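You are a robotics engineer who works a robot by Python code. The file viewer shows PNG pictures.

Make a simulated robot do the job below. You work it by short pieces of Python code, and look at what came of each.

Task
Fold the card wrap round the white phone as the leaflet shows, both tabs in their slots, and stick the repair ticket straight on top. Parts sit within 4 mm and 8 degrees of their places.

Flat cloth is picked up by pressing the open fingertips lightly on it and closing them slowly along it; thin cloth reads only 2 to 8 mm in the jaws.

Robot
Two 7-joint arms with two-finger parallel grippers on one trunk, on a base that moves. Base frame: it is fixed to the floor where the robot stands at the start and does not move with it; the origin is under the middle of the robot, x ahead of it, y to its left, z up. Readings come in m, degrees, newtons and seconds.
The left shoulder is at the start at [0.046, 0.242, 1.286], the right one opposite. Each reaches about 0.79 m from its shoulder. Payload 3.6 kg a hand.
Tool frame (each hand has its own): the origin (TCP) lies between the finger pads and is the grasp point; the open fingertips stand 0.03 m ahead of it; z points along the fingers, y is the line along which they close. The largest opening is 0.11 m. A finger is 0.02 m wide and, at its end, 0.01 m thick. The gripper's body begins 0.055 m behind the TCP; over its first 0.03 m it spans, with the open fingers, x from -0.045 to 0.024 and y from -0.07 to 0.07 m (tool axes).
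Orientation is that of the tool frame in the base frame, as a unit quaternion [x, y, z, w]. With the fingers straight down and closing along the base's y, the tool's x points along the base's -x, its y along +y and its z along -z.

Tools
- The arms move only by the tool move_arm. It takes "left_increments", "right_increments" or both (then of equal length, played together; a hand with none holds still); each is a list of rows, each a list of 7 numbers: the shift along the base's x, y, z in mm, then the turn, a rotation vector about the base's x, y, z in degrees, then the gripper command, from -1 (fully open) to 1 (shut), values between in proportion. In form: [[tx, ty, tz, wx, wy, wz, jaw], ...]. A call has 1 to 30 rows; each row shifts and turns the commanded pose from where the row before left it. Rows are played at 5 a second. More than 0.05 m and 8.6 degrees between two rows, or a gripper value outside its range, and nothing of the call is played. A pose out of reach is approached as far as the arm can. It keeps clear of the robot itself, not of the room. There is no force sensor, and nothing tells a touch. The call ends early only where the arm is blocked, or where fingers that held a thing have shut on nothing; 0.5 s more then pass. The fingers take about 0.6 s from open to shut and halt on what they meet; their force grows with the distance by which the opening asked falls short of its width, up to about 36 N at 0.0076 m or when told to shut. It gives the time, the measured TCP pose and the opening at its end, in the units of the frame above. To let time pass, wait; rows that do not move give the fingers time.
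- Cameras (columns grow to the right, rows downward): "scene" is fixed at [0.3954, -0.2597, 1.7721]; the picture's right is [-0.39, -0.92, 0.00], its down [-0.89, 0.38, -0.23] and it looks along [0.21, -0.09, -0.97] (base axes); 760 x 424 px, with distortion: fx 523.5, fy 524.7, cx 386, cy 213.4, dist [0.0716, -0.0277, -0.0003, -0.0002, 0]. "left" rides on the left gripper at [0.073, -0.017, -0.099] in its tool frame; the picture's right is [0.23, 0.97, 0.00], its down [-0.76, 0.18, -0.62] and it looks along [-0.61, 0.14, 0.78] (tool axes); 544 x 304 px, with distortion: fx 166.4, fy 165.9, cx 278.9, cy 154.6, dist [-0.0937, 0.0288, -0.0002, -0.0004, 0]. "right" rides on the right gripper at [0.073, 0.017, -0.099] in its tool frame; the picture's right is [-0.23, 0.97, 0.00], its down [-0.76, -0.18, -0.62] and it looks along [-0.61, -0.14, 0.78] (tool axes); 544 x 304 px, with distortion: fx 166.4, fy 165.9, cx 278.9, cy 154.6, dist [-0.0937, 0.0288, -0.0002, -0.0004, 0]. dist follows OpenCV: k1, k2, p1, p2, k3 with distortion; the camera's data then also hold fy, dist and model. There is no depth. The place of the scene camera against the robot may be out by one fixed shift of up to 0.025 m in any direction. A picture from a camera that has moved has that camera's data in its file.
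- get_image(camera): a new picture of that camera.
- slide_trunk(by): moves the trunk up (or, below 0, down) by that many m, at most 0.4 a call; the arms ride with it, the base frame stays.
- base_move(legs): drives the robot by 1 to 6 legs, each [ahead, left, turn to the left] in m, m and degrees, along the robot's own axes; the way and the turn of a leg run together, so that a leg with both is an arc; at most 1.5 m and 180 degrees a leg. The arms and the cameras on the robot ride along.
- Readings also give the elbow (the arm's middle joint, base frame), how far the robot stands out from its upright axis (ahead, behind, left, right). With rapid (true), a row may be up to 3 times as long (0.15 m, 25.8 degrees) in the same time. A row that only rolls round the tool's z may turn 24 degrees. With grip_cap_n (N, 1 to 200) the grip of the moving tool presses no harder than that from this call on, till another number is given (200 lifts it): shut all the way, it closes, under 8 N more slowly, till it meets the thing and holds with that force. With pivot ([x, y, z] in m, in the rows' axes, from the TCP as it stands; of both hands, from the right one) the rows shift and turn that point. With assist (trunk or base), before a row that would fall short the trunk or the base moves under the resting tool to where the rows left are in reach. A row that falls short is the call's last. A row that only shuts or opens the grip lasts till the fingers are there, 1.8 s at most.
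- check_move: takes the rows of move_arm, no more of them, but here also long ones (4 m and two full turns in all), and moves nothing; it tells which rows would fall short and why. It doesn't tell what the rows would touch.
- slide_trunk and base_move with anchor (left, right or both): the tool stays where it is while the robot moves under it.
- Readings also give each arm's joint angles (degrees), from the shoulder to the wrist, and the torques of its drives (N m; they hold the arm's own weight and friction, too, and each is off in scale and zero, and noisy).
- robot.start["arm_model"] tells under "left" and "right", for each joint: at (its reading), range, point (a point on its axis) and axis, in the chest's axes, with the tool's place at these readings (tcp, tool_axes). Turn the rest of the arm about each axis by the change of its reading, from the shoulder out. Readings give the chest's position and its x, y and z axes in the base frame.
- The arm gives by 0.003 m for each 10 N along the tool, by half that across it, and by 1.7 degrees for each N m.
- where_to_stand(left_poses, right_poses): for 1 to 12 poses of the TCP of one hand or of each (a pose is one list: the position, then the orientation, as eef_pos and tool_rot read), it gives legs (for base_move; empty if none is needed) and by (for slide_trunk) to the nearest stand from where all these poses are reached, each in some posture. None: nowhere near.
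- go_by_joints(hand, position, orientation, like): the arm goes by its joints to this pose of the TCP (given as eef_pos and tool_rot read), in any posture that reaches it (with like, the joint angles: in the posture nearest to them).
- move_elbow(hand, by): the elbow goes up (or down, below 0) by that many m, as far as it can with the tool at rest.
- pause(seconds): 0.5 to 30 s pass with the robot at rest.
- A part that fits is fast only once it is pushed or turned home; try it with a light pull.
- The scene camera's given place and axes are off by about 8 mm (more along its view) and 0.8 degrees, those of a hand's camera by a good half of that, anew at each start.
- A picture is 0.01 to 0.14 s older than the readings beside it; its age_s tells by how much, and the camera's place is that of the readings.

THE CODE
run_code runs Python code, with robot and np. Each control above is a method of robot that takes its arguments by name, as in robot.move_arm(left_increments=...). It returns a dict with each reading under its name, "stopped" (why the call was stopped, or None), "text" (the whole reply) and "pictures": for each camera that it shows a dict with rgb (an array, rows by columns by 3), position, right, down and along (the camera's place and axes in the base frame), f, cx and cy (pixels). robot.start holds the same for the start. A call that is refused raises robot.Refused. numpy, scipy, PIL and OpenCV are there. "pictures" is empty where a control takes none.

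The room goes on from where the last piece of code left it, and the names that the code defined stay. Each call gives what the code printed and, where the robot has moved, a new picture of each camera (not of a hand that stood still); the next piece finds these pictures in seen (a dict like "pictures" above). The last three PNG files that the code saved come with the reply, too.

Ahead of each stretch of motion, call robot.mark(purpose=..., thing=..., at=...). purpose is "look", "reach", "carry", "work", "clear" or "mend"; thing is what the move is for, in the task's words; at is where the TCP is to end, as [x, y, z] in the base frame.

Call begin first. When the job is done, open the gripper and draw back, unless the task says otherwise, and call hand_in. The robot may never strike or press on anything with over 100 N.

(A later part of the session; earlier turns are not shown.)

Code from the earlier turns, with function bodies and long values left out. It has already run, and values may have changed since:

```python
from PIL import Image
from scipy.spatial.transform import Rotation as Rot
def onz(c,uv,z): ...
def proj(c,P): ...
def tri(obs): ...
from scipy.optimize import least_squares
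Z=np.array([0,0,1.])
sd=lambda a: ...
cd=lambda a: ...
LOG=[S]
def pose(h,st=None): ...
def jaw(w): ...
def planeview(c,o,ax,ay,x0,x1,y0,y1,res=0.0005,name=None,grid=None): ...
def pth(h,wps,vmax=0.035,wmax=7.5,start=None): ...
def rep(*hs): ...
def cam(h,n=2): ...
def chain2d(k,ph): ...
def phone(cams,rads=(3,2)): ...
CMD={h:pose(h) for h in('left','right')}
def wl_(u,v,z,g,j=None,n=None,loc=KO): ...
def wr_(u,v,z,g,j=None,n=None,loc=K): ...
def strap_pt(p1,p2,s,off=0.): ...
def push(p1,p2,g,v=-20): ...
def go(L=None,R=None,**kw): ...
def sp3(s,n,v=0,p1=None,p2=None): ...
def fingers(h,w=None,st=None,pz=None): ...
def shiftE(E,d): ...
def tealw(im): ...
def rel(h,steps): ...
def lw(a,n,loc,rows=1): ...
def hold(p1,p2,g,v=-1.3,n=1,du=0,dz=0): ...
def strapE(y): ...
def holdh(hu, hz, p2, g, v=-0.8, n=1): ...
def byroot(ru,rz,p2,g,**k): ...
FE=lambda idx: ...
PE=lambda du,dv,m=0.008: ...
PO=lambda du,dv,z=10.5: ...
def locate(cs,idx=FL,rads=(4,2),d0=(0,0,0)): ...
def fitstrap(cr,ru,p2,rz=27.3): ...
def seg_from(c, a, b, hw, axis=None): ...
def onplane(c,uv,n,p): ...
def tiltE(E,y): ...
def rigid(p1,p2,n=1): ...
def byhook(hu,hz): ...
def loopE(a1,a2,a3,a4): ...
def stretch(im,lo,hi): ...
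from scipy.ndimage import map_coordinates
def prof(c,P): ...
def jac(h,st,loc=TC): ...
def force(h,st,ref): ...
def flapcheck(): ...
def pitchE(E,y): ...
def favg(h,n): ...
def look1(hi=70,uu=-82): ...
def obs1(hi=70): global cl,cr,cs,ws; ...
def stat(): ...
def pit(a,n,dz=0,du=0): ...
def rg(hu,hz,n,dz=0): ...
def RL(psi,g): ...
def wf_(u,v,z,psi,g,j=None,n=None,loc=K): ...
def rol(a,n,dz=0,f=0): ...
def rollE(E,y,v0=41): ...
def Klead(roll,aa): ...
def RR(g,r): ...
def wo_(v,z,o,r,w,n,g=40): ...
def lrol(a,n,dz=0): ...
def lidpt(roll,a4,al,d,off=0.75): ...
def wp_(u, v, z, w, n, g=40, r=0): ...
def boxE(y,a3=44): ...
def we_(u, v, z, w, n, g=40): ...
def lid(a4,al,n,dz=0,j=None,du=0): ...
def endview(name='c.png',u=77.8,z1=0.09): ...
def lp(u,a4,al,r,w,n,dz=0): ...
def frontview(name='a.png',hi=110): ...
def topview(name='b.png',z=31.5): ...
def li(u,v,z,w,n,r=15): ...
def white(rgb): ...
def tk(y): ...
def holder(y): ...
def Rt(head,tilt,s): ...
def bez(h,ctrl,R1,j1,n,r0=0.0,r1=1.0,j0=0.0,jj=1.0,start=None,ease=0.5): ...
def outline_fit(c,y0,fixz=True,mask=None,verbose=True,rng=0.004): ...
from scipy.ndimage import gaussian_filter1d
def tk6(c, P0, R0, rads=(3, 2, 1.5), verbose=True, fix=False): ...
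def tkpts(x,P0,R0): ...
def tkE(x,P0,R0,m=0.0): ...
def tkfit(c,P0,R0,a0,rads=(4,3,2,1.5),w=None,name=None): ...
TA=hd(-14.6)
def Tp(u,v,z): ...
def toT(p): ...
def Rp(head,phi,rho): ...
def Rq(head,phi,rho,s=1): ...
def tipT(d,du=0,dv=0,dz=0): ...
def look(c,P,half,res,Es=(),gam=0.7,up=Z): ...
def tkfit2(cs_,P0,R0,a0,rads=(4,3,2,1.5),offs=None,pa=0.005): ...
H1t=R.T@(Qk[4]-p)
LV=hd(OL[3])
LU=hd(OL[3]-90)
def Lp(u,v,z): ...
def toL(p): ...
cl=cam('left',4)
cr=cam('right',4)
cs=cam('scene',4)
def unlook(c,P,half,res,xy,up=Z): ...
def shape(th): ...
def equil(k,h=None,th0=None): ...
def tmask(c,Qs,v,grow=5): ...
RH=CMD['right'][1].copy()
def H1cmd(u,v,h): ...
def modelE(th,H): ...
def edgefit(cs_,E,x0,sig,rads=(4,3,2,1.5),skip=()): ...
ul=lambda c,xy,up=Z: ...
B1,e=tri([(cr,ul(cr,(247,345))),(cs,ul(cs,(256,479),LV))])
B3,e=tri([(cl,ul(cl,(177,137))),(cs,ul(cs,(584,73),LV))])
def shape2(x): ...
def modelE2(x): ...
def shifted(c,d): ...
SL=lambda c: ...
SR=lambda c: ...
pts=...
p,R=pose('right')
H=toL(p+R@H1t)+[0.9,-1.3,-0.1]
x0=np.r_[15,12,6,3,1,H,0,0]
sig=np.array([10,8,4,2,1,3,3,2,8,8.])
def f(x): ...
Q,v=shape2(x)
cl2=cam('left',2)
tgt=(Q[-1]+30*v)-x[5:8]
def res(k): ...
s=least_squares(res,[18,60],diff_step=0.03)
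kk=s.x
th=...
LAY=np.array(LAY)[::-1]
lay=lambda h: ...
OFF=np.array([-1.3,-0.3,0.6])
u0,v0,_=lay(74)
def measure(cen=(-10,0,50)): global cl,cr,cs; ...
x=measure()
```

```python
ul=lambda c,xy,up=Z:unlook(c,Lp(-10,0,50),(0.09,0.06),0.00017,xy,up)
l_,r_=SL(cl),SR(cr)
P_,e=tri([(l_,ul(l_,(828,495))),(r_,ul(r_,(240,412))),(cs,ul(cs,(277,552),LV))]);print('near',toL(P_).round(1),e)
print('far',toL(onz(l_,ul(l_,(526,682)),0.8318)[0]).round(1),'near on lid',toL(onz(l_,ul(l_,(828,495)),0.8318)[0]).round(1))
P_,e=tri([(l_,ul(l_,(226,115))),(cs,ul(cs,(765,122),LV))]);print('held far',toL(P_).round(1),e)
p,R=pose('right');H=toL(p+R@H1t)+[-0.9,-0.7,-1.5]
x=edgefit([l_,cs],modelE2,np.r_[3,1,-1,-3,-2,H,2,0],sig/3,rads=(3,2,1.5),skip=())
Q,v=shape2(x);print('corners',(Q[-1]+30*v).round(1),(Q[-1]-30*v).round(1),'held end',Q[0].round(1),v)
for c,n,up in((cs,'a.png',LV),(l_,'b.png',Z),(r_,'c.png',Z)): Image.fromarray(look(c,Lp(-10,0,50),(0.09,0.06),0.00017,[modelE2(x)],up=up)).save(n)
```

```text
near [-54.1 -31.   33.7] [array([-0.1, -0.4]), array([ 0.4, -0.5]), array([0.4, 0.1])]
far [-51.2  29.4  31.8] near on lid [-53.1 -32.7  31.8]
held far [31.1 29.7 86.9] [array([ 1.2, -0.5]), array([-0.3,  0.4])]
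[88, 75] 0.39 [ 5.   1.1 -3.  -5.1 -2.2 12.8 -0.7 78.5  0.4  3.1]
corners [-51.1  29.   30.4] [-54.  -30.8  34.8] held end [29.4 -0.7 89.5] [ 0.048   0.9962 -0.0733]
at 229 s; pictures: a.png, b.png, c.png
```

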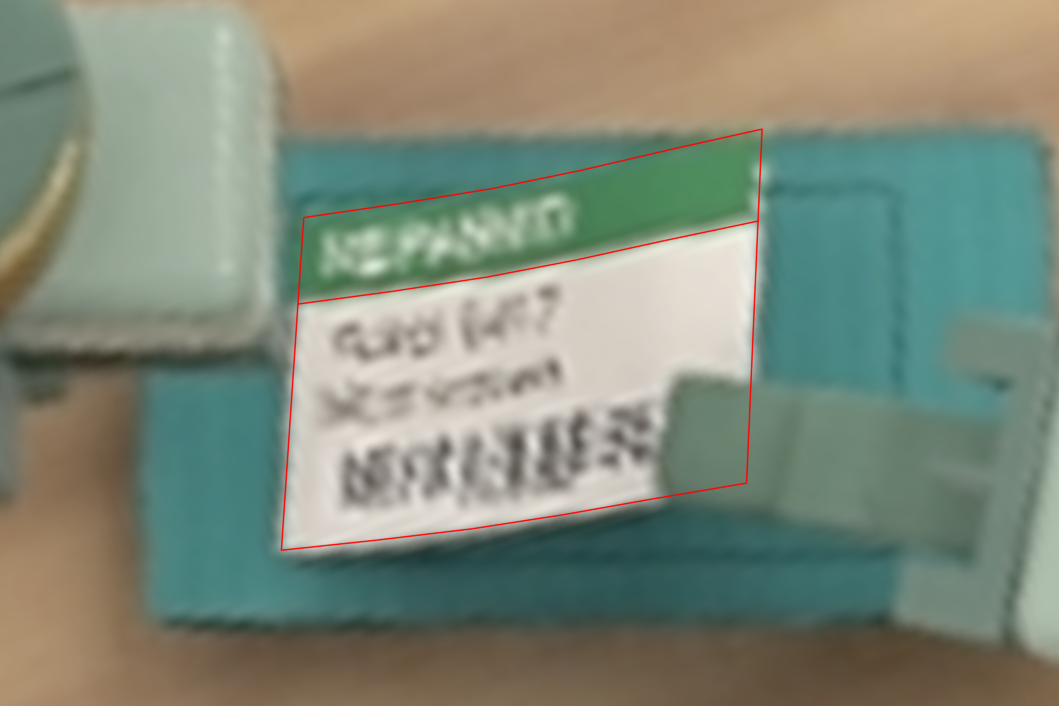

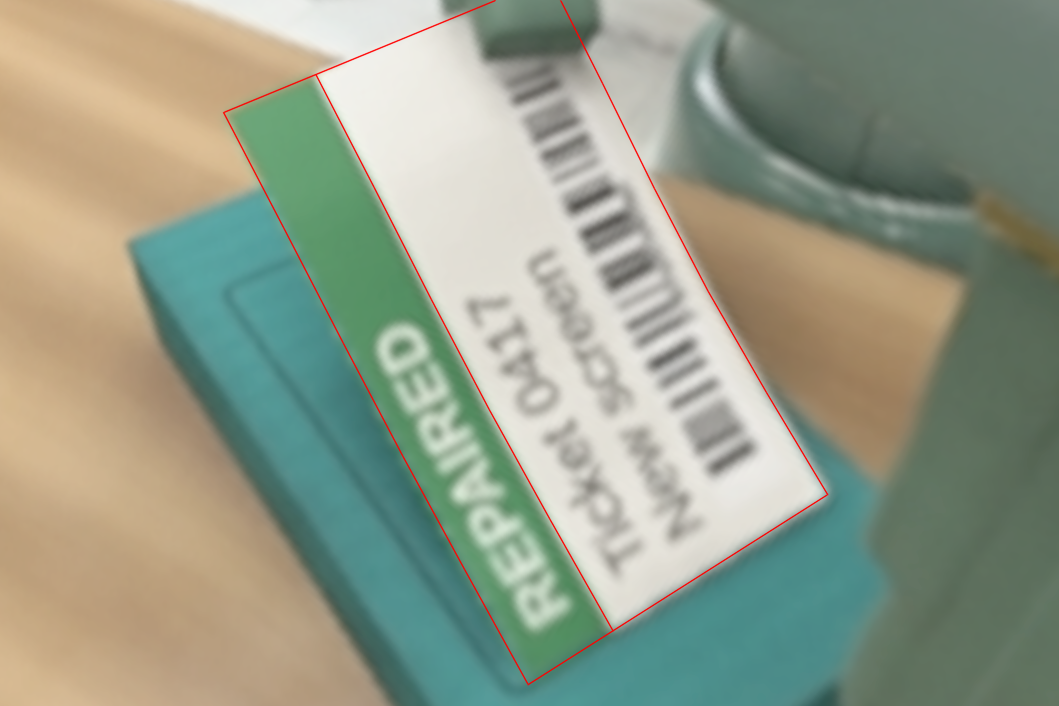

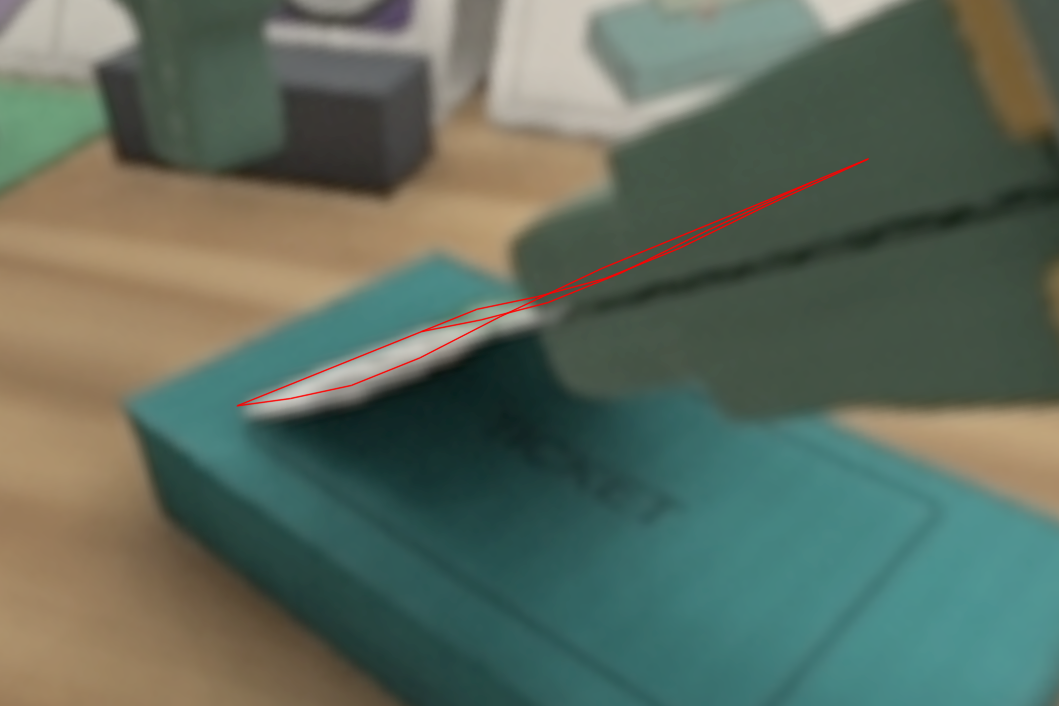

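```python
OFF0=OFF.copy();OFF1=np.array([-4.2,-1.0,1.4]);w=[]
for i,h in enumerate((42,37,31,25,19,14,10,8)):
    OFF=OFF0+(OFF1-OFF0)*min(1,(i+1)/3);w.append((H1cmd(*lay(h)),None,None,1))
LOFF=np.array([0.75,1.05,0.4])   # left-frame offset of the outline
def Ltip(u,v,h): return Lp(u+0.75+0.6-1.2,v+1.05-1.5,31.5+0.4+h+30-1.5)
pl=CMD['left'][0]
wl=[(pl,None,None,1)]*2+bez('left',[Ltip(-50,0,28),Ltip(-40,0,10)],None,None,6)
go(L=pth('left',wl),R=pth('right',w));rep()
cl=cam('left',4);cr=cam('right',4);cs=cam('scene',4);l_,r_=SL(cl),SR(cr)
p,R=pose('right');H=toL(p+R@H1t)+[-2.2,-0.4,-1.5];th=equil(kk,H[2]-31.5,np.array([0,-14,-13,-8,0.]));print(H.round(1),th.round(1))
x=edgefit([l_,r_],modelE2,np.r_[th,H,0.5,0],sig/3,rads=(3,2,1.5),skip=())
Q,v=shape2(x);print(Q.round(1),v)
for c,n in((cs,'a.png'),(l_,'b.png'),(r_,'c.png')): planeview(c,Lp(0,0,31.7),LU,LV,-0.085,0.085,-0.05,0.05,0.00015,n,0.01)
```

```text
left t 231.3 W [-41.7  -0.6  72.4] tip [-41.8  -0.7  42.4] err [-1.3  2.2  2. ] [-0.3  0.1  0.1] w 0.0 
   q [79.2, 11.8, -112.1, 85.3, 97.5, -76.3, -104.1] tau [14.67, -0.99, 7.73, -0.23, -0.11, -0.28, 0.08]
right t 231.3 W [ 58.9 -30.4  59.8] tip [ 35.1 -22.4  43.3] err [-1.1  1.9  1.3] [0.2 0.1 0.3] w 0.0002 
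   q [17.8, 38.7, -68.5, 112.6, 2.0, -35.8, 129.7] tau [4.24, 2.05, 2.77, 5.27, -0.3, 0.62, 0.06]
[29.5  2.4 38. ] [ -0.  -19.  -12.8  -3.3  -0. ]
[66, 42] 0.48 [  0.8 -16.4 -16.4  -6.6  -0.2  30.2   1.2  38.6   0.1   1.3]
[[ 46.6   1.2  50.1]
 [ 30.5   1.2  38.3]
 [ 11.7   1.2  31.5]
 [ -8.3   1.4  30.3]
 [-28.3   1.5  31.4]
 [-48.2   1.7  32.6]] [ 0.0076  0.9999 -0.0121]
at 231 s; pictures: scene, right, left, a.png, b.png, c.png
```

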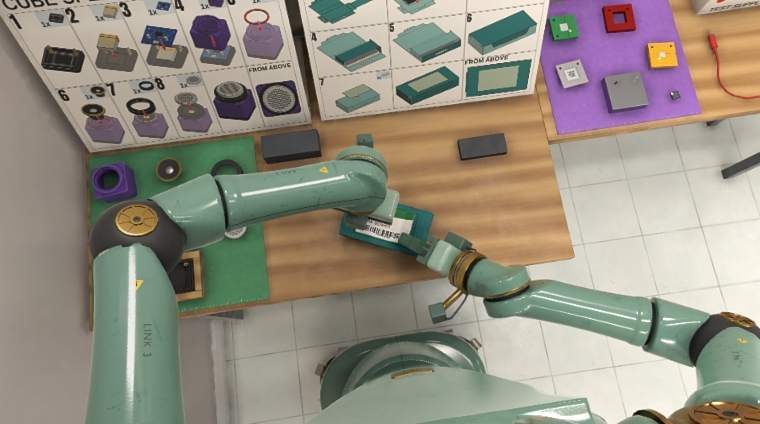

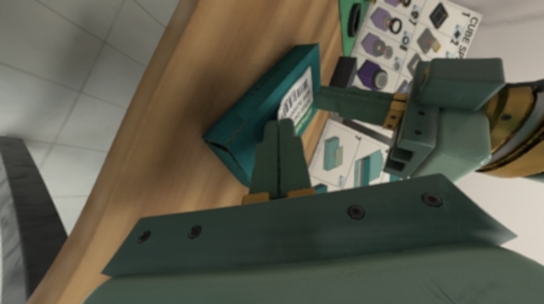

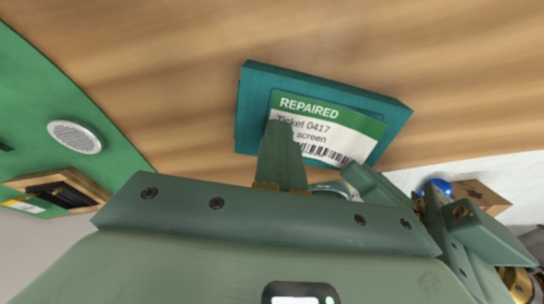

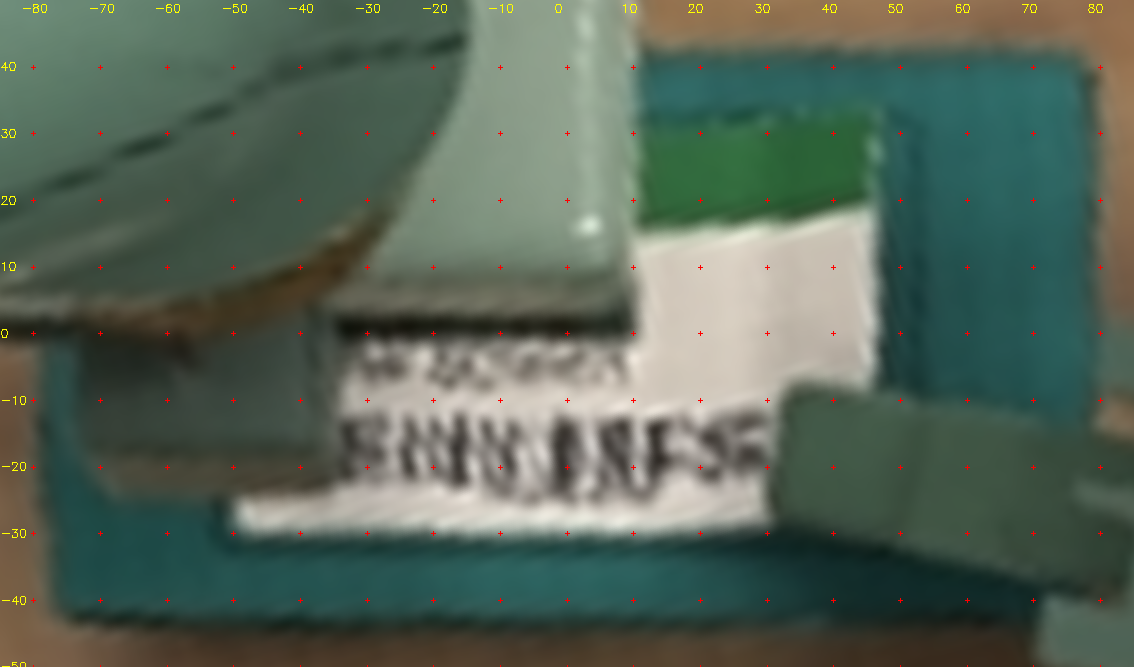

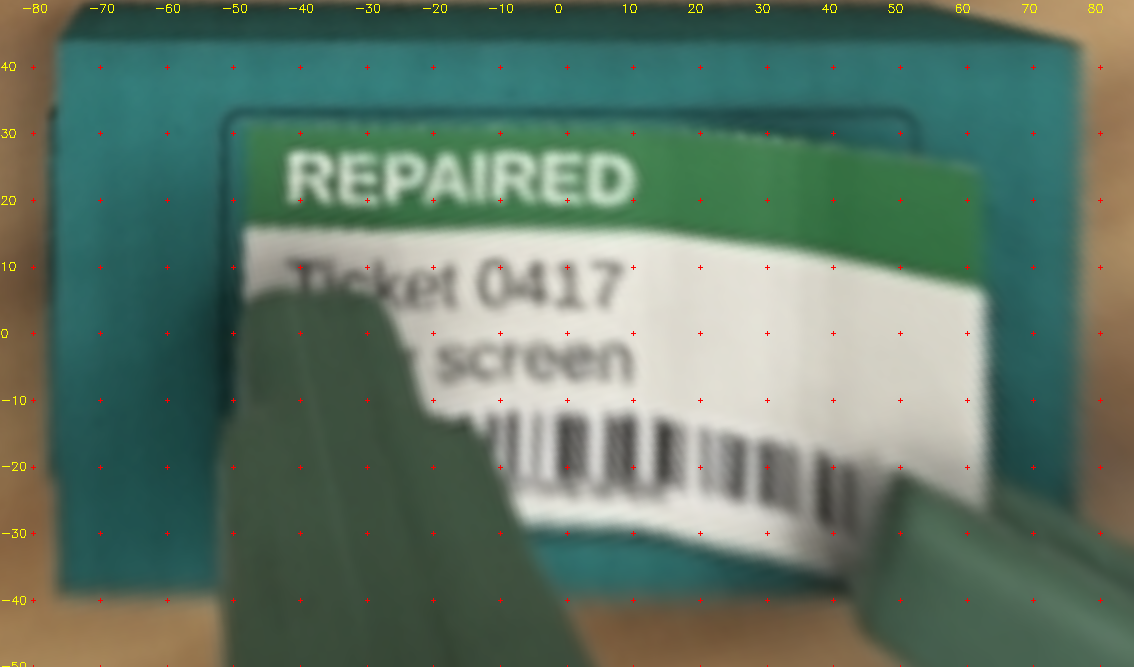

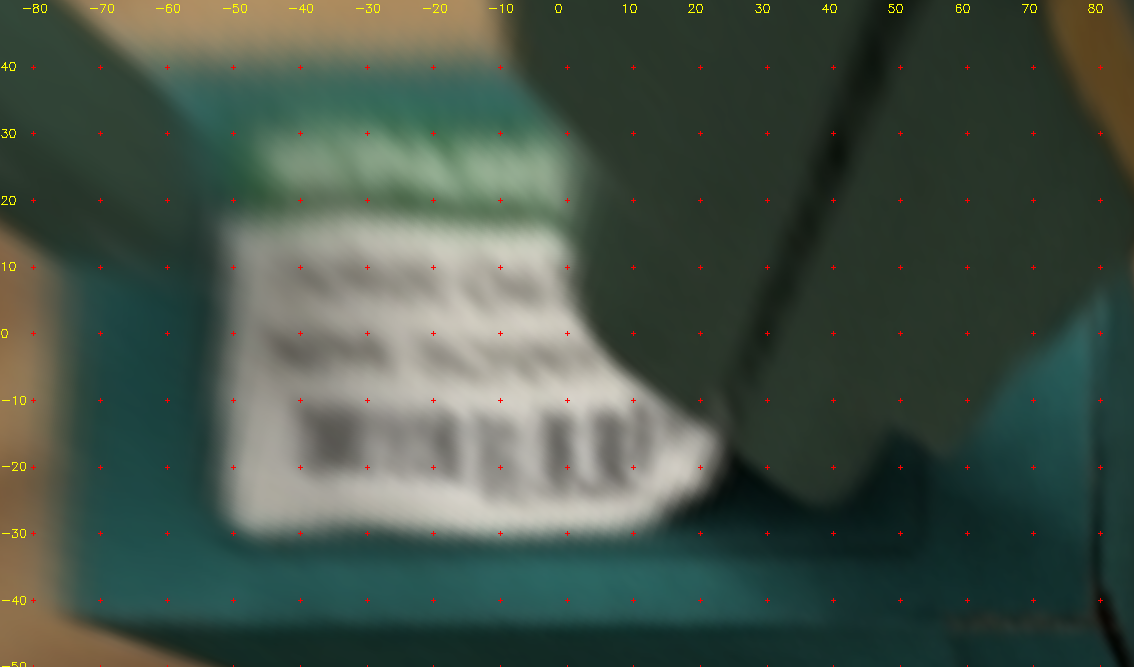

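```python
REFT=LOG[-1];CLbefore=cl;CSbefore=cs
pl=CMD['left'][0];PL0=pl.copy()
dn=pl-Z*0.0135+LU*0.001-LV*0.001
robot.mark(purpose='work',thing='repair ticket',at=[float(x) for x in dn])
go(L=pth('left',[(dn+Z*0.007,None,None,1),(dn+Z*0.003,None,None,1),(dn,None,None,1),(dn,None,None,1)]));rep('left');print(force('left',LOG[-1],REFT).round(1),force('right',LOG[-1],REFT).round(1))
cl=cam('left',4);cr=cam('right',4)
planeview(SL(cl),Lp(0,0,31.7),LU,LV,-0.085,0.085,-0.05,0.05,0.00015,'b.png',0.01)
Image.fromarray(look(cr,Lp(-10,-20,25),(0.10,0.06),0.00018)).save('c.png')
```

```text
left t 232.1 W [-41.6  -2.8  61. ] tip [-41.6  -2.9  31. ] err [-2.2  1.   4.1] [-0.3  0.   0.1] w 0.0 
   q [77.7, 11.4, -112.3, 84.0, 96.2, -75.4, -104.7] tau [12.91, -0.68, 5.49, -0.73, -0.32, -0.23, 0.1]
[-0.2  0.9 -7.9] [-2.1 -0.2 -1.4]
at 232 s; pictures: scene, left, b.png, c.png
```

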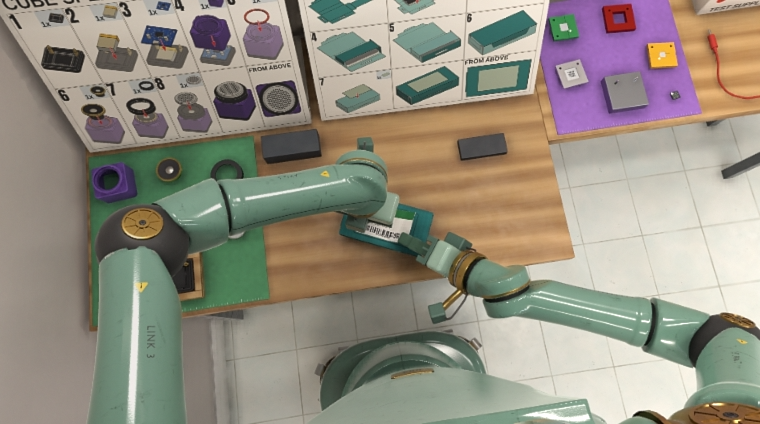

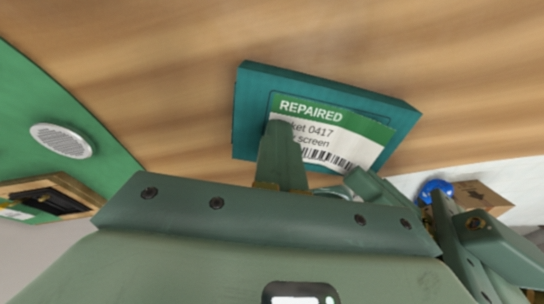

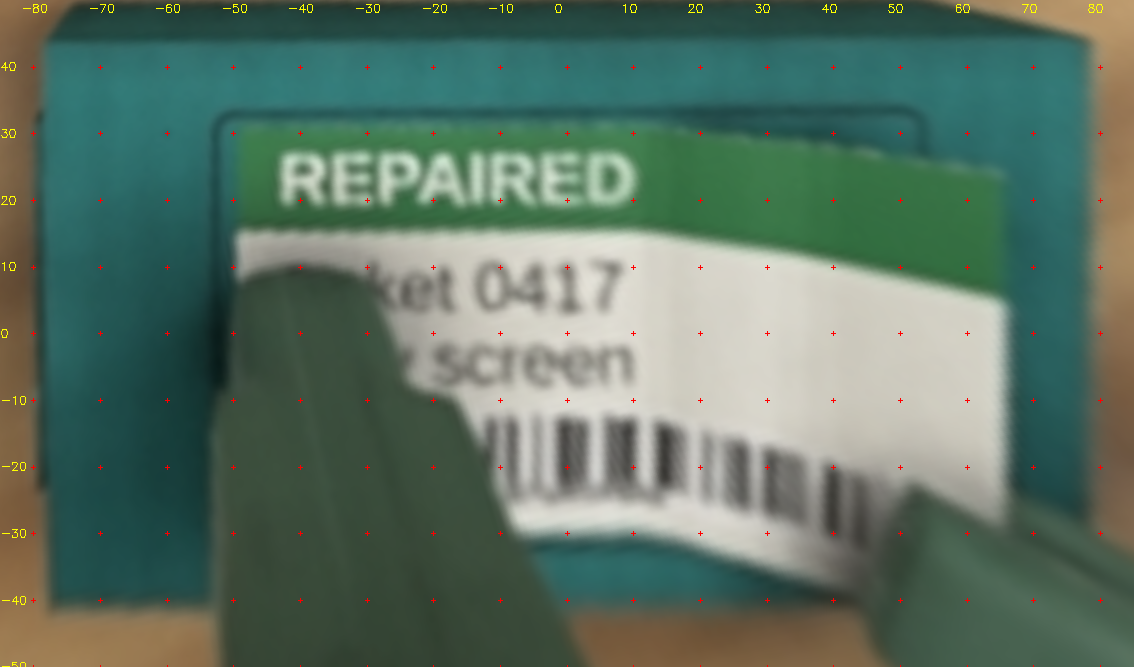

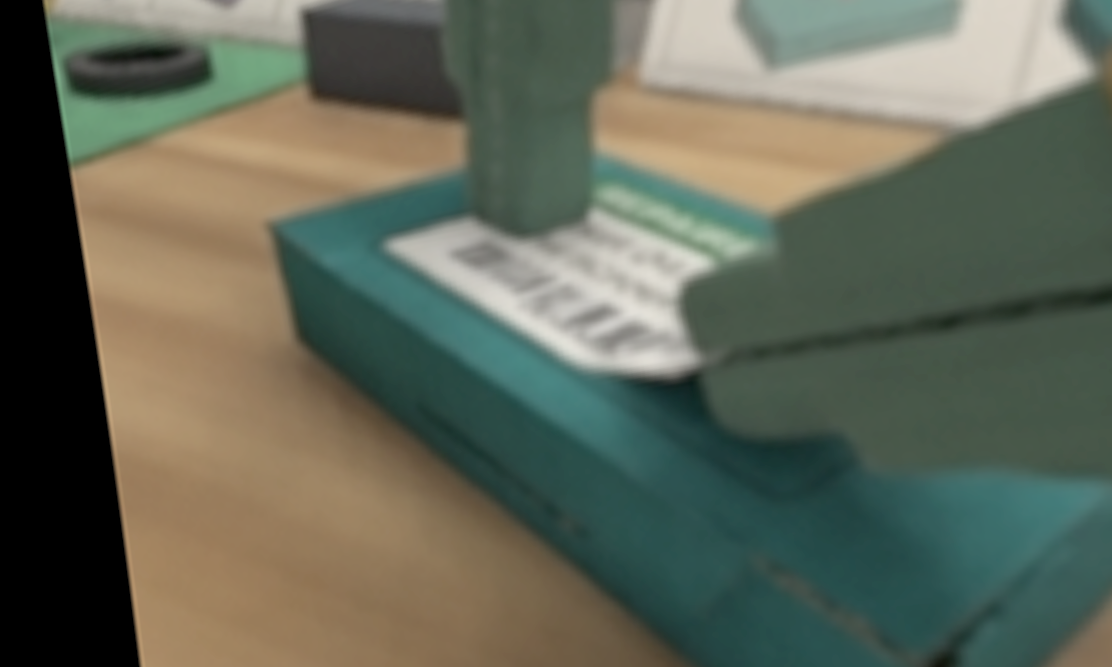

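```python
def gap(c):
    I=c['rgb'].astype(np.float32);us=np.arange(-84,-42,.1)
    def pf(v0,v1,ch):
        o=[]
        for v_ in np.linspace(v0,v1,8):
            uv=proj(c,[Lp(u_,v_,31.7) for u_ in us]);o.append(map_coordinates(ch,[uv[:,1],uv[:,0]],order=3))
        return np.mean(o,0)
    g=pf(17,27,I[...,1]);m=(us>-57)&(us<-47);line=us[m][g[m].argmin()]
    b=pf(17,27,I[...,1]-I[...,2]);m=(us>-53)&(us<-44);edge=us[m][gaussian_filter1d(np.gradient(b),6)[m].argmax()]
    r=pf(35,40,I[...,0]);m=us<-72;lid=us[m][gaussian_filter1d(np.gradient(r),6)[m].argmin()]
    print('lid edge %.1f line %.1f ticket edge %.1f gap %.1f'%(lid,line,edge,edge-line))
gap(SL(CLbefore));gap(SL(cl))
pl=CMD['left'][0];pr=CMD['right'][0];r0=pose('right')[0]
robot.mark(purpose='work',thing='repair ticket',at=[float(x) for x in pr+LU*0.0022])
go(L=pth('left',[(pl+Z*0.004,None,None,1),(pl+Z*0.008,None,None,1)]),R=pth('right',[(pr,None,None,2),(pr+LU*0.0022,None,None,2)]));rep();print((toL(pose('right')[0])-toL(r0)).round(1),force('right',LOG[-1],REFT).round(1))
cl=cam('left',4);cs=cam('scene',4);gap(SL(cl))
planeview(SL(cl),Lp(0,0,31.7),LU,LV,-0.085,0.085,-0.05,0.05,0.00015,'b.png',0.01)
Image.fromarray(np.vstack([planeview(c,Lp(0,0,31.7),LU,LV,-0.09,0.09,-0.05,0.05,0.00018,None,0.01) for c in(CSbefore,cs)])).save('a.png')
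```

```text
lid edge -76.3 line -51.4 ticket edge -48.1 gap 3.3
lid edge -78.3 line -52.7 ticket edge -49.4 gap 3.3
left t 233.1 W [-40.4  -1.1  65.6] tip [-40.5  -1.2  35.6] err [-1.   2.7  0.7] [-0.3  0.1  0.1] w 0.0 
   q [78.3, 11.6, -112.2, 84.8, 96.7, -75.9, -104.2] tau [15.05, -0.8, 6.94, -0.35, -0.04, -0.35, 0.02]
right t 233.1 W [ 60.2 -32.7  59.2] tip [ 36.5 -24.8  42.6] err [-2.  -0.4  0.7] [0.1 0.1 0.4] w 0.0002 
   q [17.5, 39.0, -68.3, 112.7, 1.8, -35.5, 129.7] tau [4.21, 3.03, 3.0, 5.02, -0.37, 0.7, 0.02]
[ 1.5 -2.4 -0.6] [1.  0.2 0.5]
lid edge -76.7 line -51.5 ticket edge -48.1 gap 3.4
at 233 s; pictures: scene, left, b.png, a.png
```

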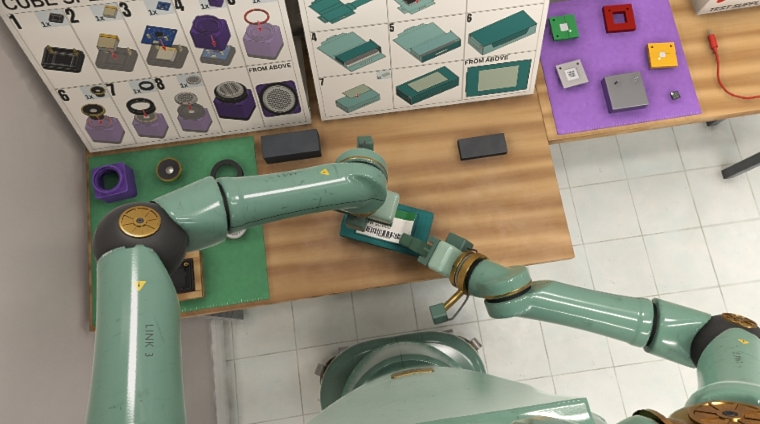

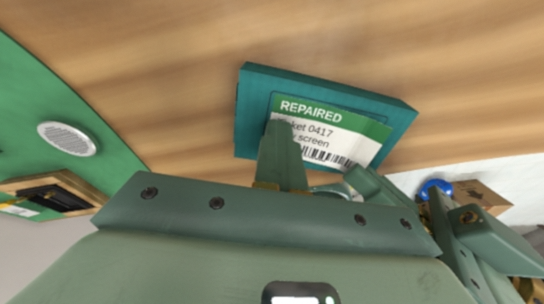

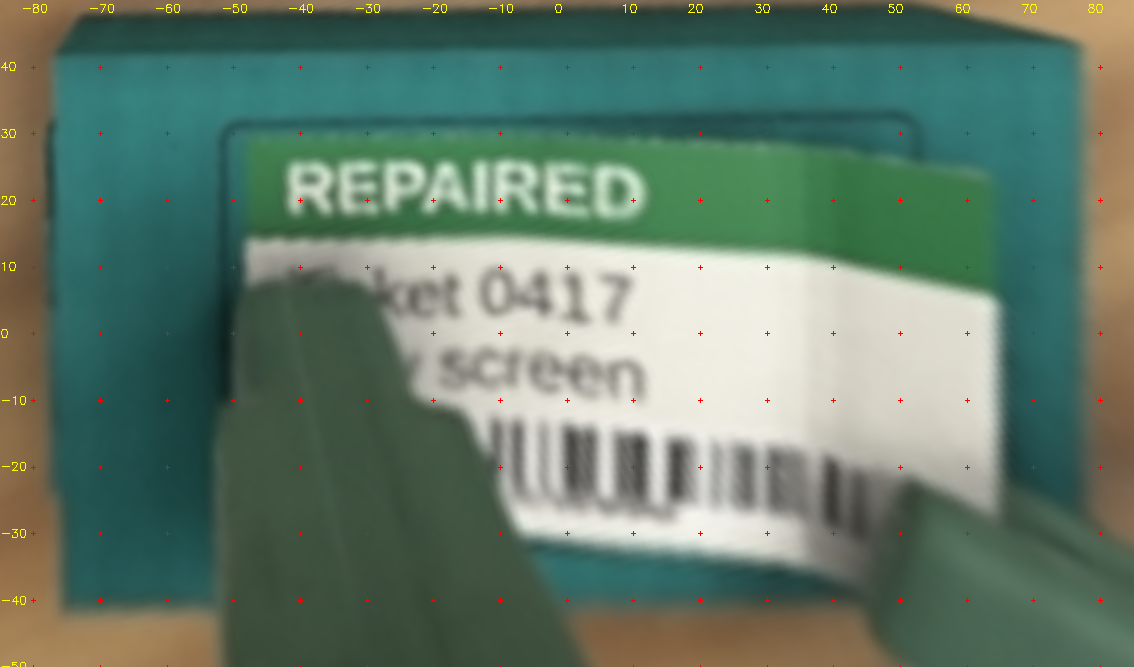

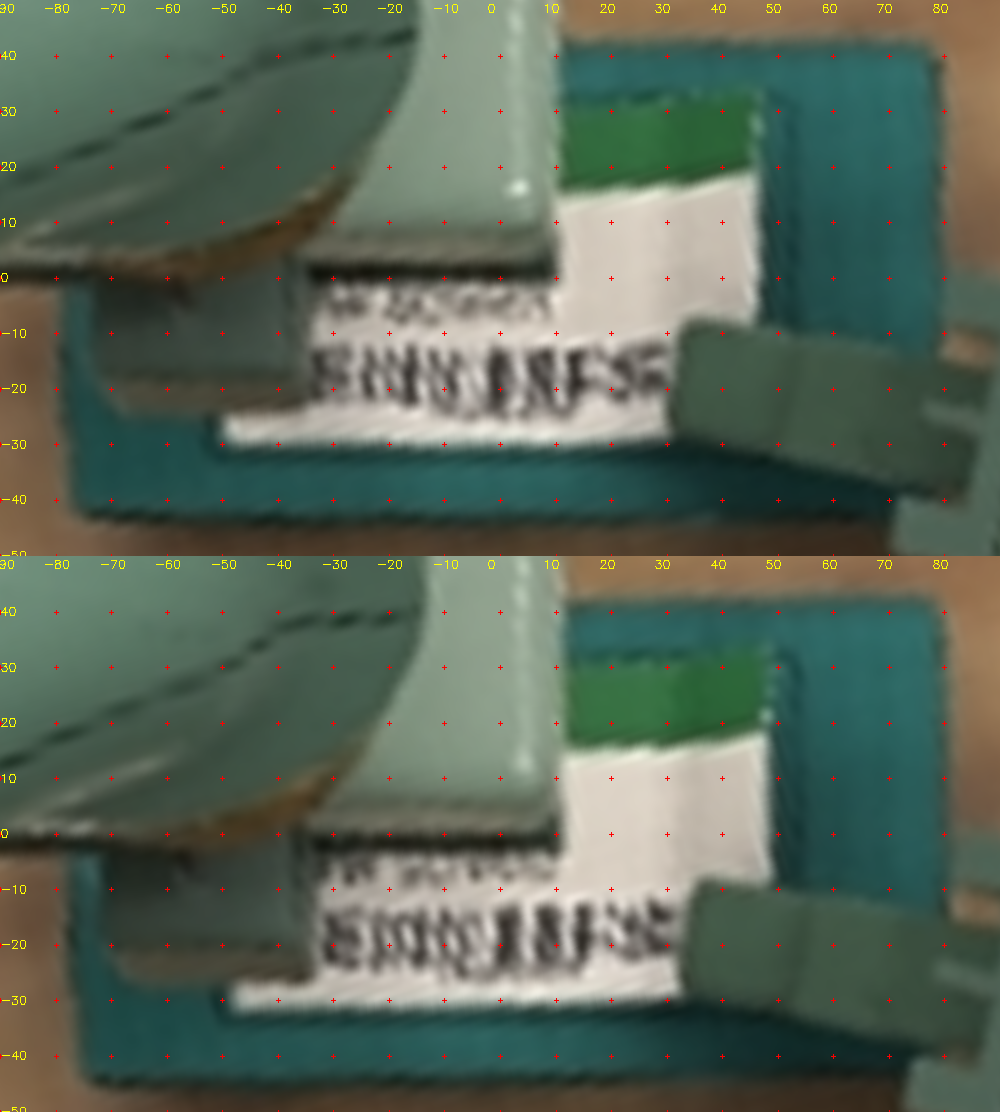

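```python
pr=CMD['right'][0];d=lambda u,v,z:(LU*u+LV*v+Z*z)/1000
a=pr+d(-1.8,0,5);end=pr+d(115,0,70)
wr=[(a,None,None,1),(a,None,jaw(0.012),1),(a+d(5,0,3),None,None,1),(a+d(14,0,8),None,None,1)]+bez('right',[a+d(50,0,35),end],None,None,5,start=(a+d(14,0,8),CMD['right'][1]))
for i,w_ in zip(range(4,9),(0.012,0.03,0.055,0.08,0.09)): wr[i]=(wr[i][0],wr[i][1],jaw(w_),1)
base=dn+d(40,-1,0)      # left command over the ticket's centre at 8 N
hov=lambda u,v:base+d(u,v,9)
pl=CMD['left'][0]
wl=[(pl,None,None,5),(pl+d(3,2,3),None,jaw(0.008),1),(hov(-20,12)+d(-4,-2,2),None,jaw(0.030),2),(hov(-20,12),None,None,1)]
robot.mark(purpose='clear',thing='repair ticket',at=[float(x) for x in end])
go(L=pth('left',wl),R=pth('right',wr));rep()
cl=cam('left',4);cr=cam('right',4);gap(SL(cl))
planeview(SL(cl),Lp(0,0,31.7),LU,LV,-0.085,0.085,-0.05,0.05,0.00015,'b.png',0.01)
Image.fromarray(look(cr,Lp(-10,-20,25),(0.10,0.06),0.00018)).save('c.png')
```

```text
left t 235.5 W [-20.    8.8  66.3] tip [-20.1   8.7  36.3] err [-0.8  1.8  0.4] [-0.2  0.2  0.3] w 0.0302 
   q [77.8, 7.9, -111.6, 81.5, 97.6, -76.8, -103.5] tau [14.93, -0.59, 7.0, 0.23, -0.11, -0.33, 0.07]
right t 235.5 W [175.5 -33.1 129.2] tip [151.8 -25.2 112.6] err [-1.7  1.   0.7] [ 0.1 -0.   0.4] w 0.0901 
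   q [7.7, 65.0, -60.2, 133.9, -0.7, -30.6, 135.6] tau [2.85, 7.36, 3.28, 4.61, -0.47, 0.57, 0.07]
lid edge -73.5 line -47.0 ticket edge -46.9 gap 0.1
at 235 s; pictures: scene, right, left, b.png, c.png
```

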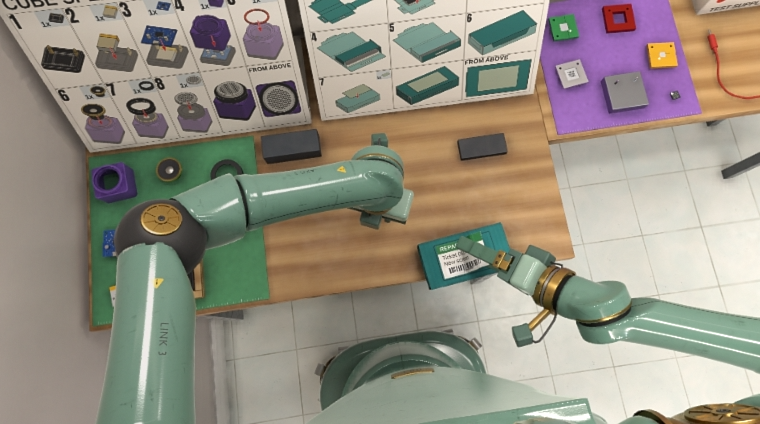

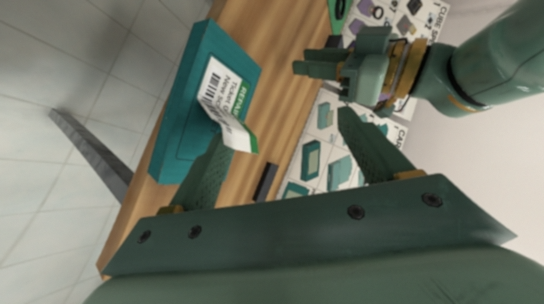

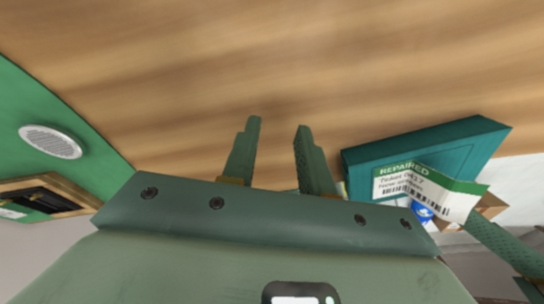

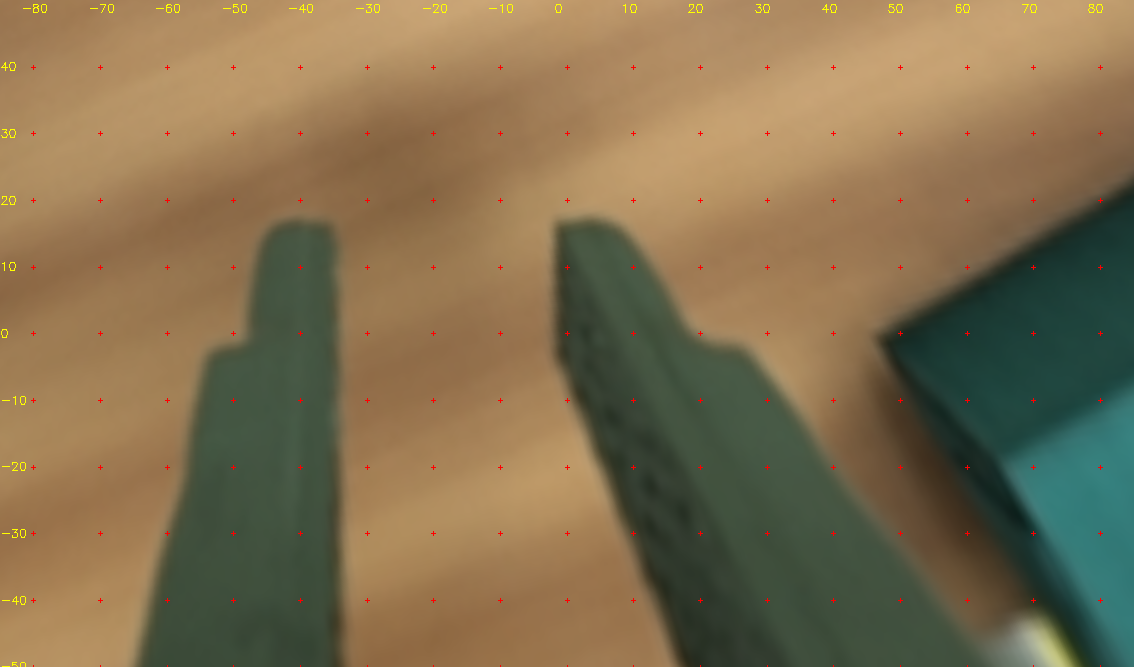

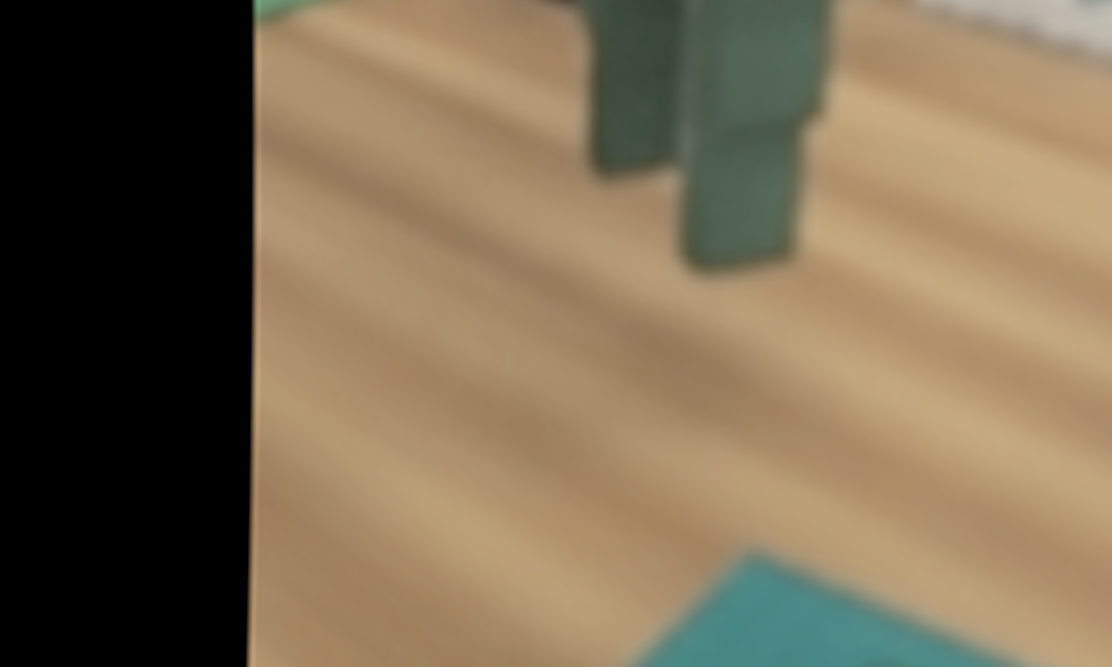

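```python
cs=cam('scene',5);cl=cam('left',4);cr=cam('right',4)
Bc=Lp(140,-10,45)
for c,n,up in((cs,'a.png',TA),(cl,'b.png',Z),(cr,'c.png',Z)): Image.fromarray(look(c,Bc,(0.13,0.09),0.0002,[],up=up)).save(n)
print(LOG[-1]['text'])
```

```text
t: 235.5
left_eef_pos: [0.5958, -0.3126, 0.8663]
left_tool_rot: [0.942, -0.335, -0.001, -0.002]
left_grip_width: 0.0302
left_joint angles: [77.8, 7.9, -111.6, 81.5, 97.6, -76.8, -103.5]
left_joint torques: [14.93, -0.59, 7.0, 0.23, -0.11, -0.33, 0.07]
left_elbow: [0.5848, -0.052, 1.1885]
right_eef_pos: [0.4412, -0.4394, 0.9292]
right_tool_rot: [0.348, 0.81, 0.393, 0.262]
right_grip_width: 0.0901
right_joint angles: [7.7, 65.0, -60.2, 133.9, -0.7, -30.6, 135.6]
right_joint torques: [2.85, 7.36, 3.28, 4.61, -0.47, 0.57, 0.07]
right_elbow: [0.131, -0.733, 1.1324]
left joints allow a turn about the tool's z of: [70.0, -290.0]
right joints allow a turn about the tool's z of: [120.0, -360.0]
trunk travel left (down, up): [-0.4, 0.363]
robot x, y, heading: [0.19, -0.2204, -14.1]
stands out: [0.514, 0.296, 0.327, 0.584]
chest position: [0.2147, -0.2256, 1.2859]
chest axes: [[0.9669, -0.2443, -0.0731], [0.245, 0.9695, 0.0005], [0.0708, -0.0184, 0.9973]]
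at 235 s; pictures: a.png, b.png, c.png
```

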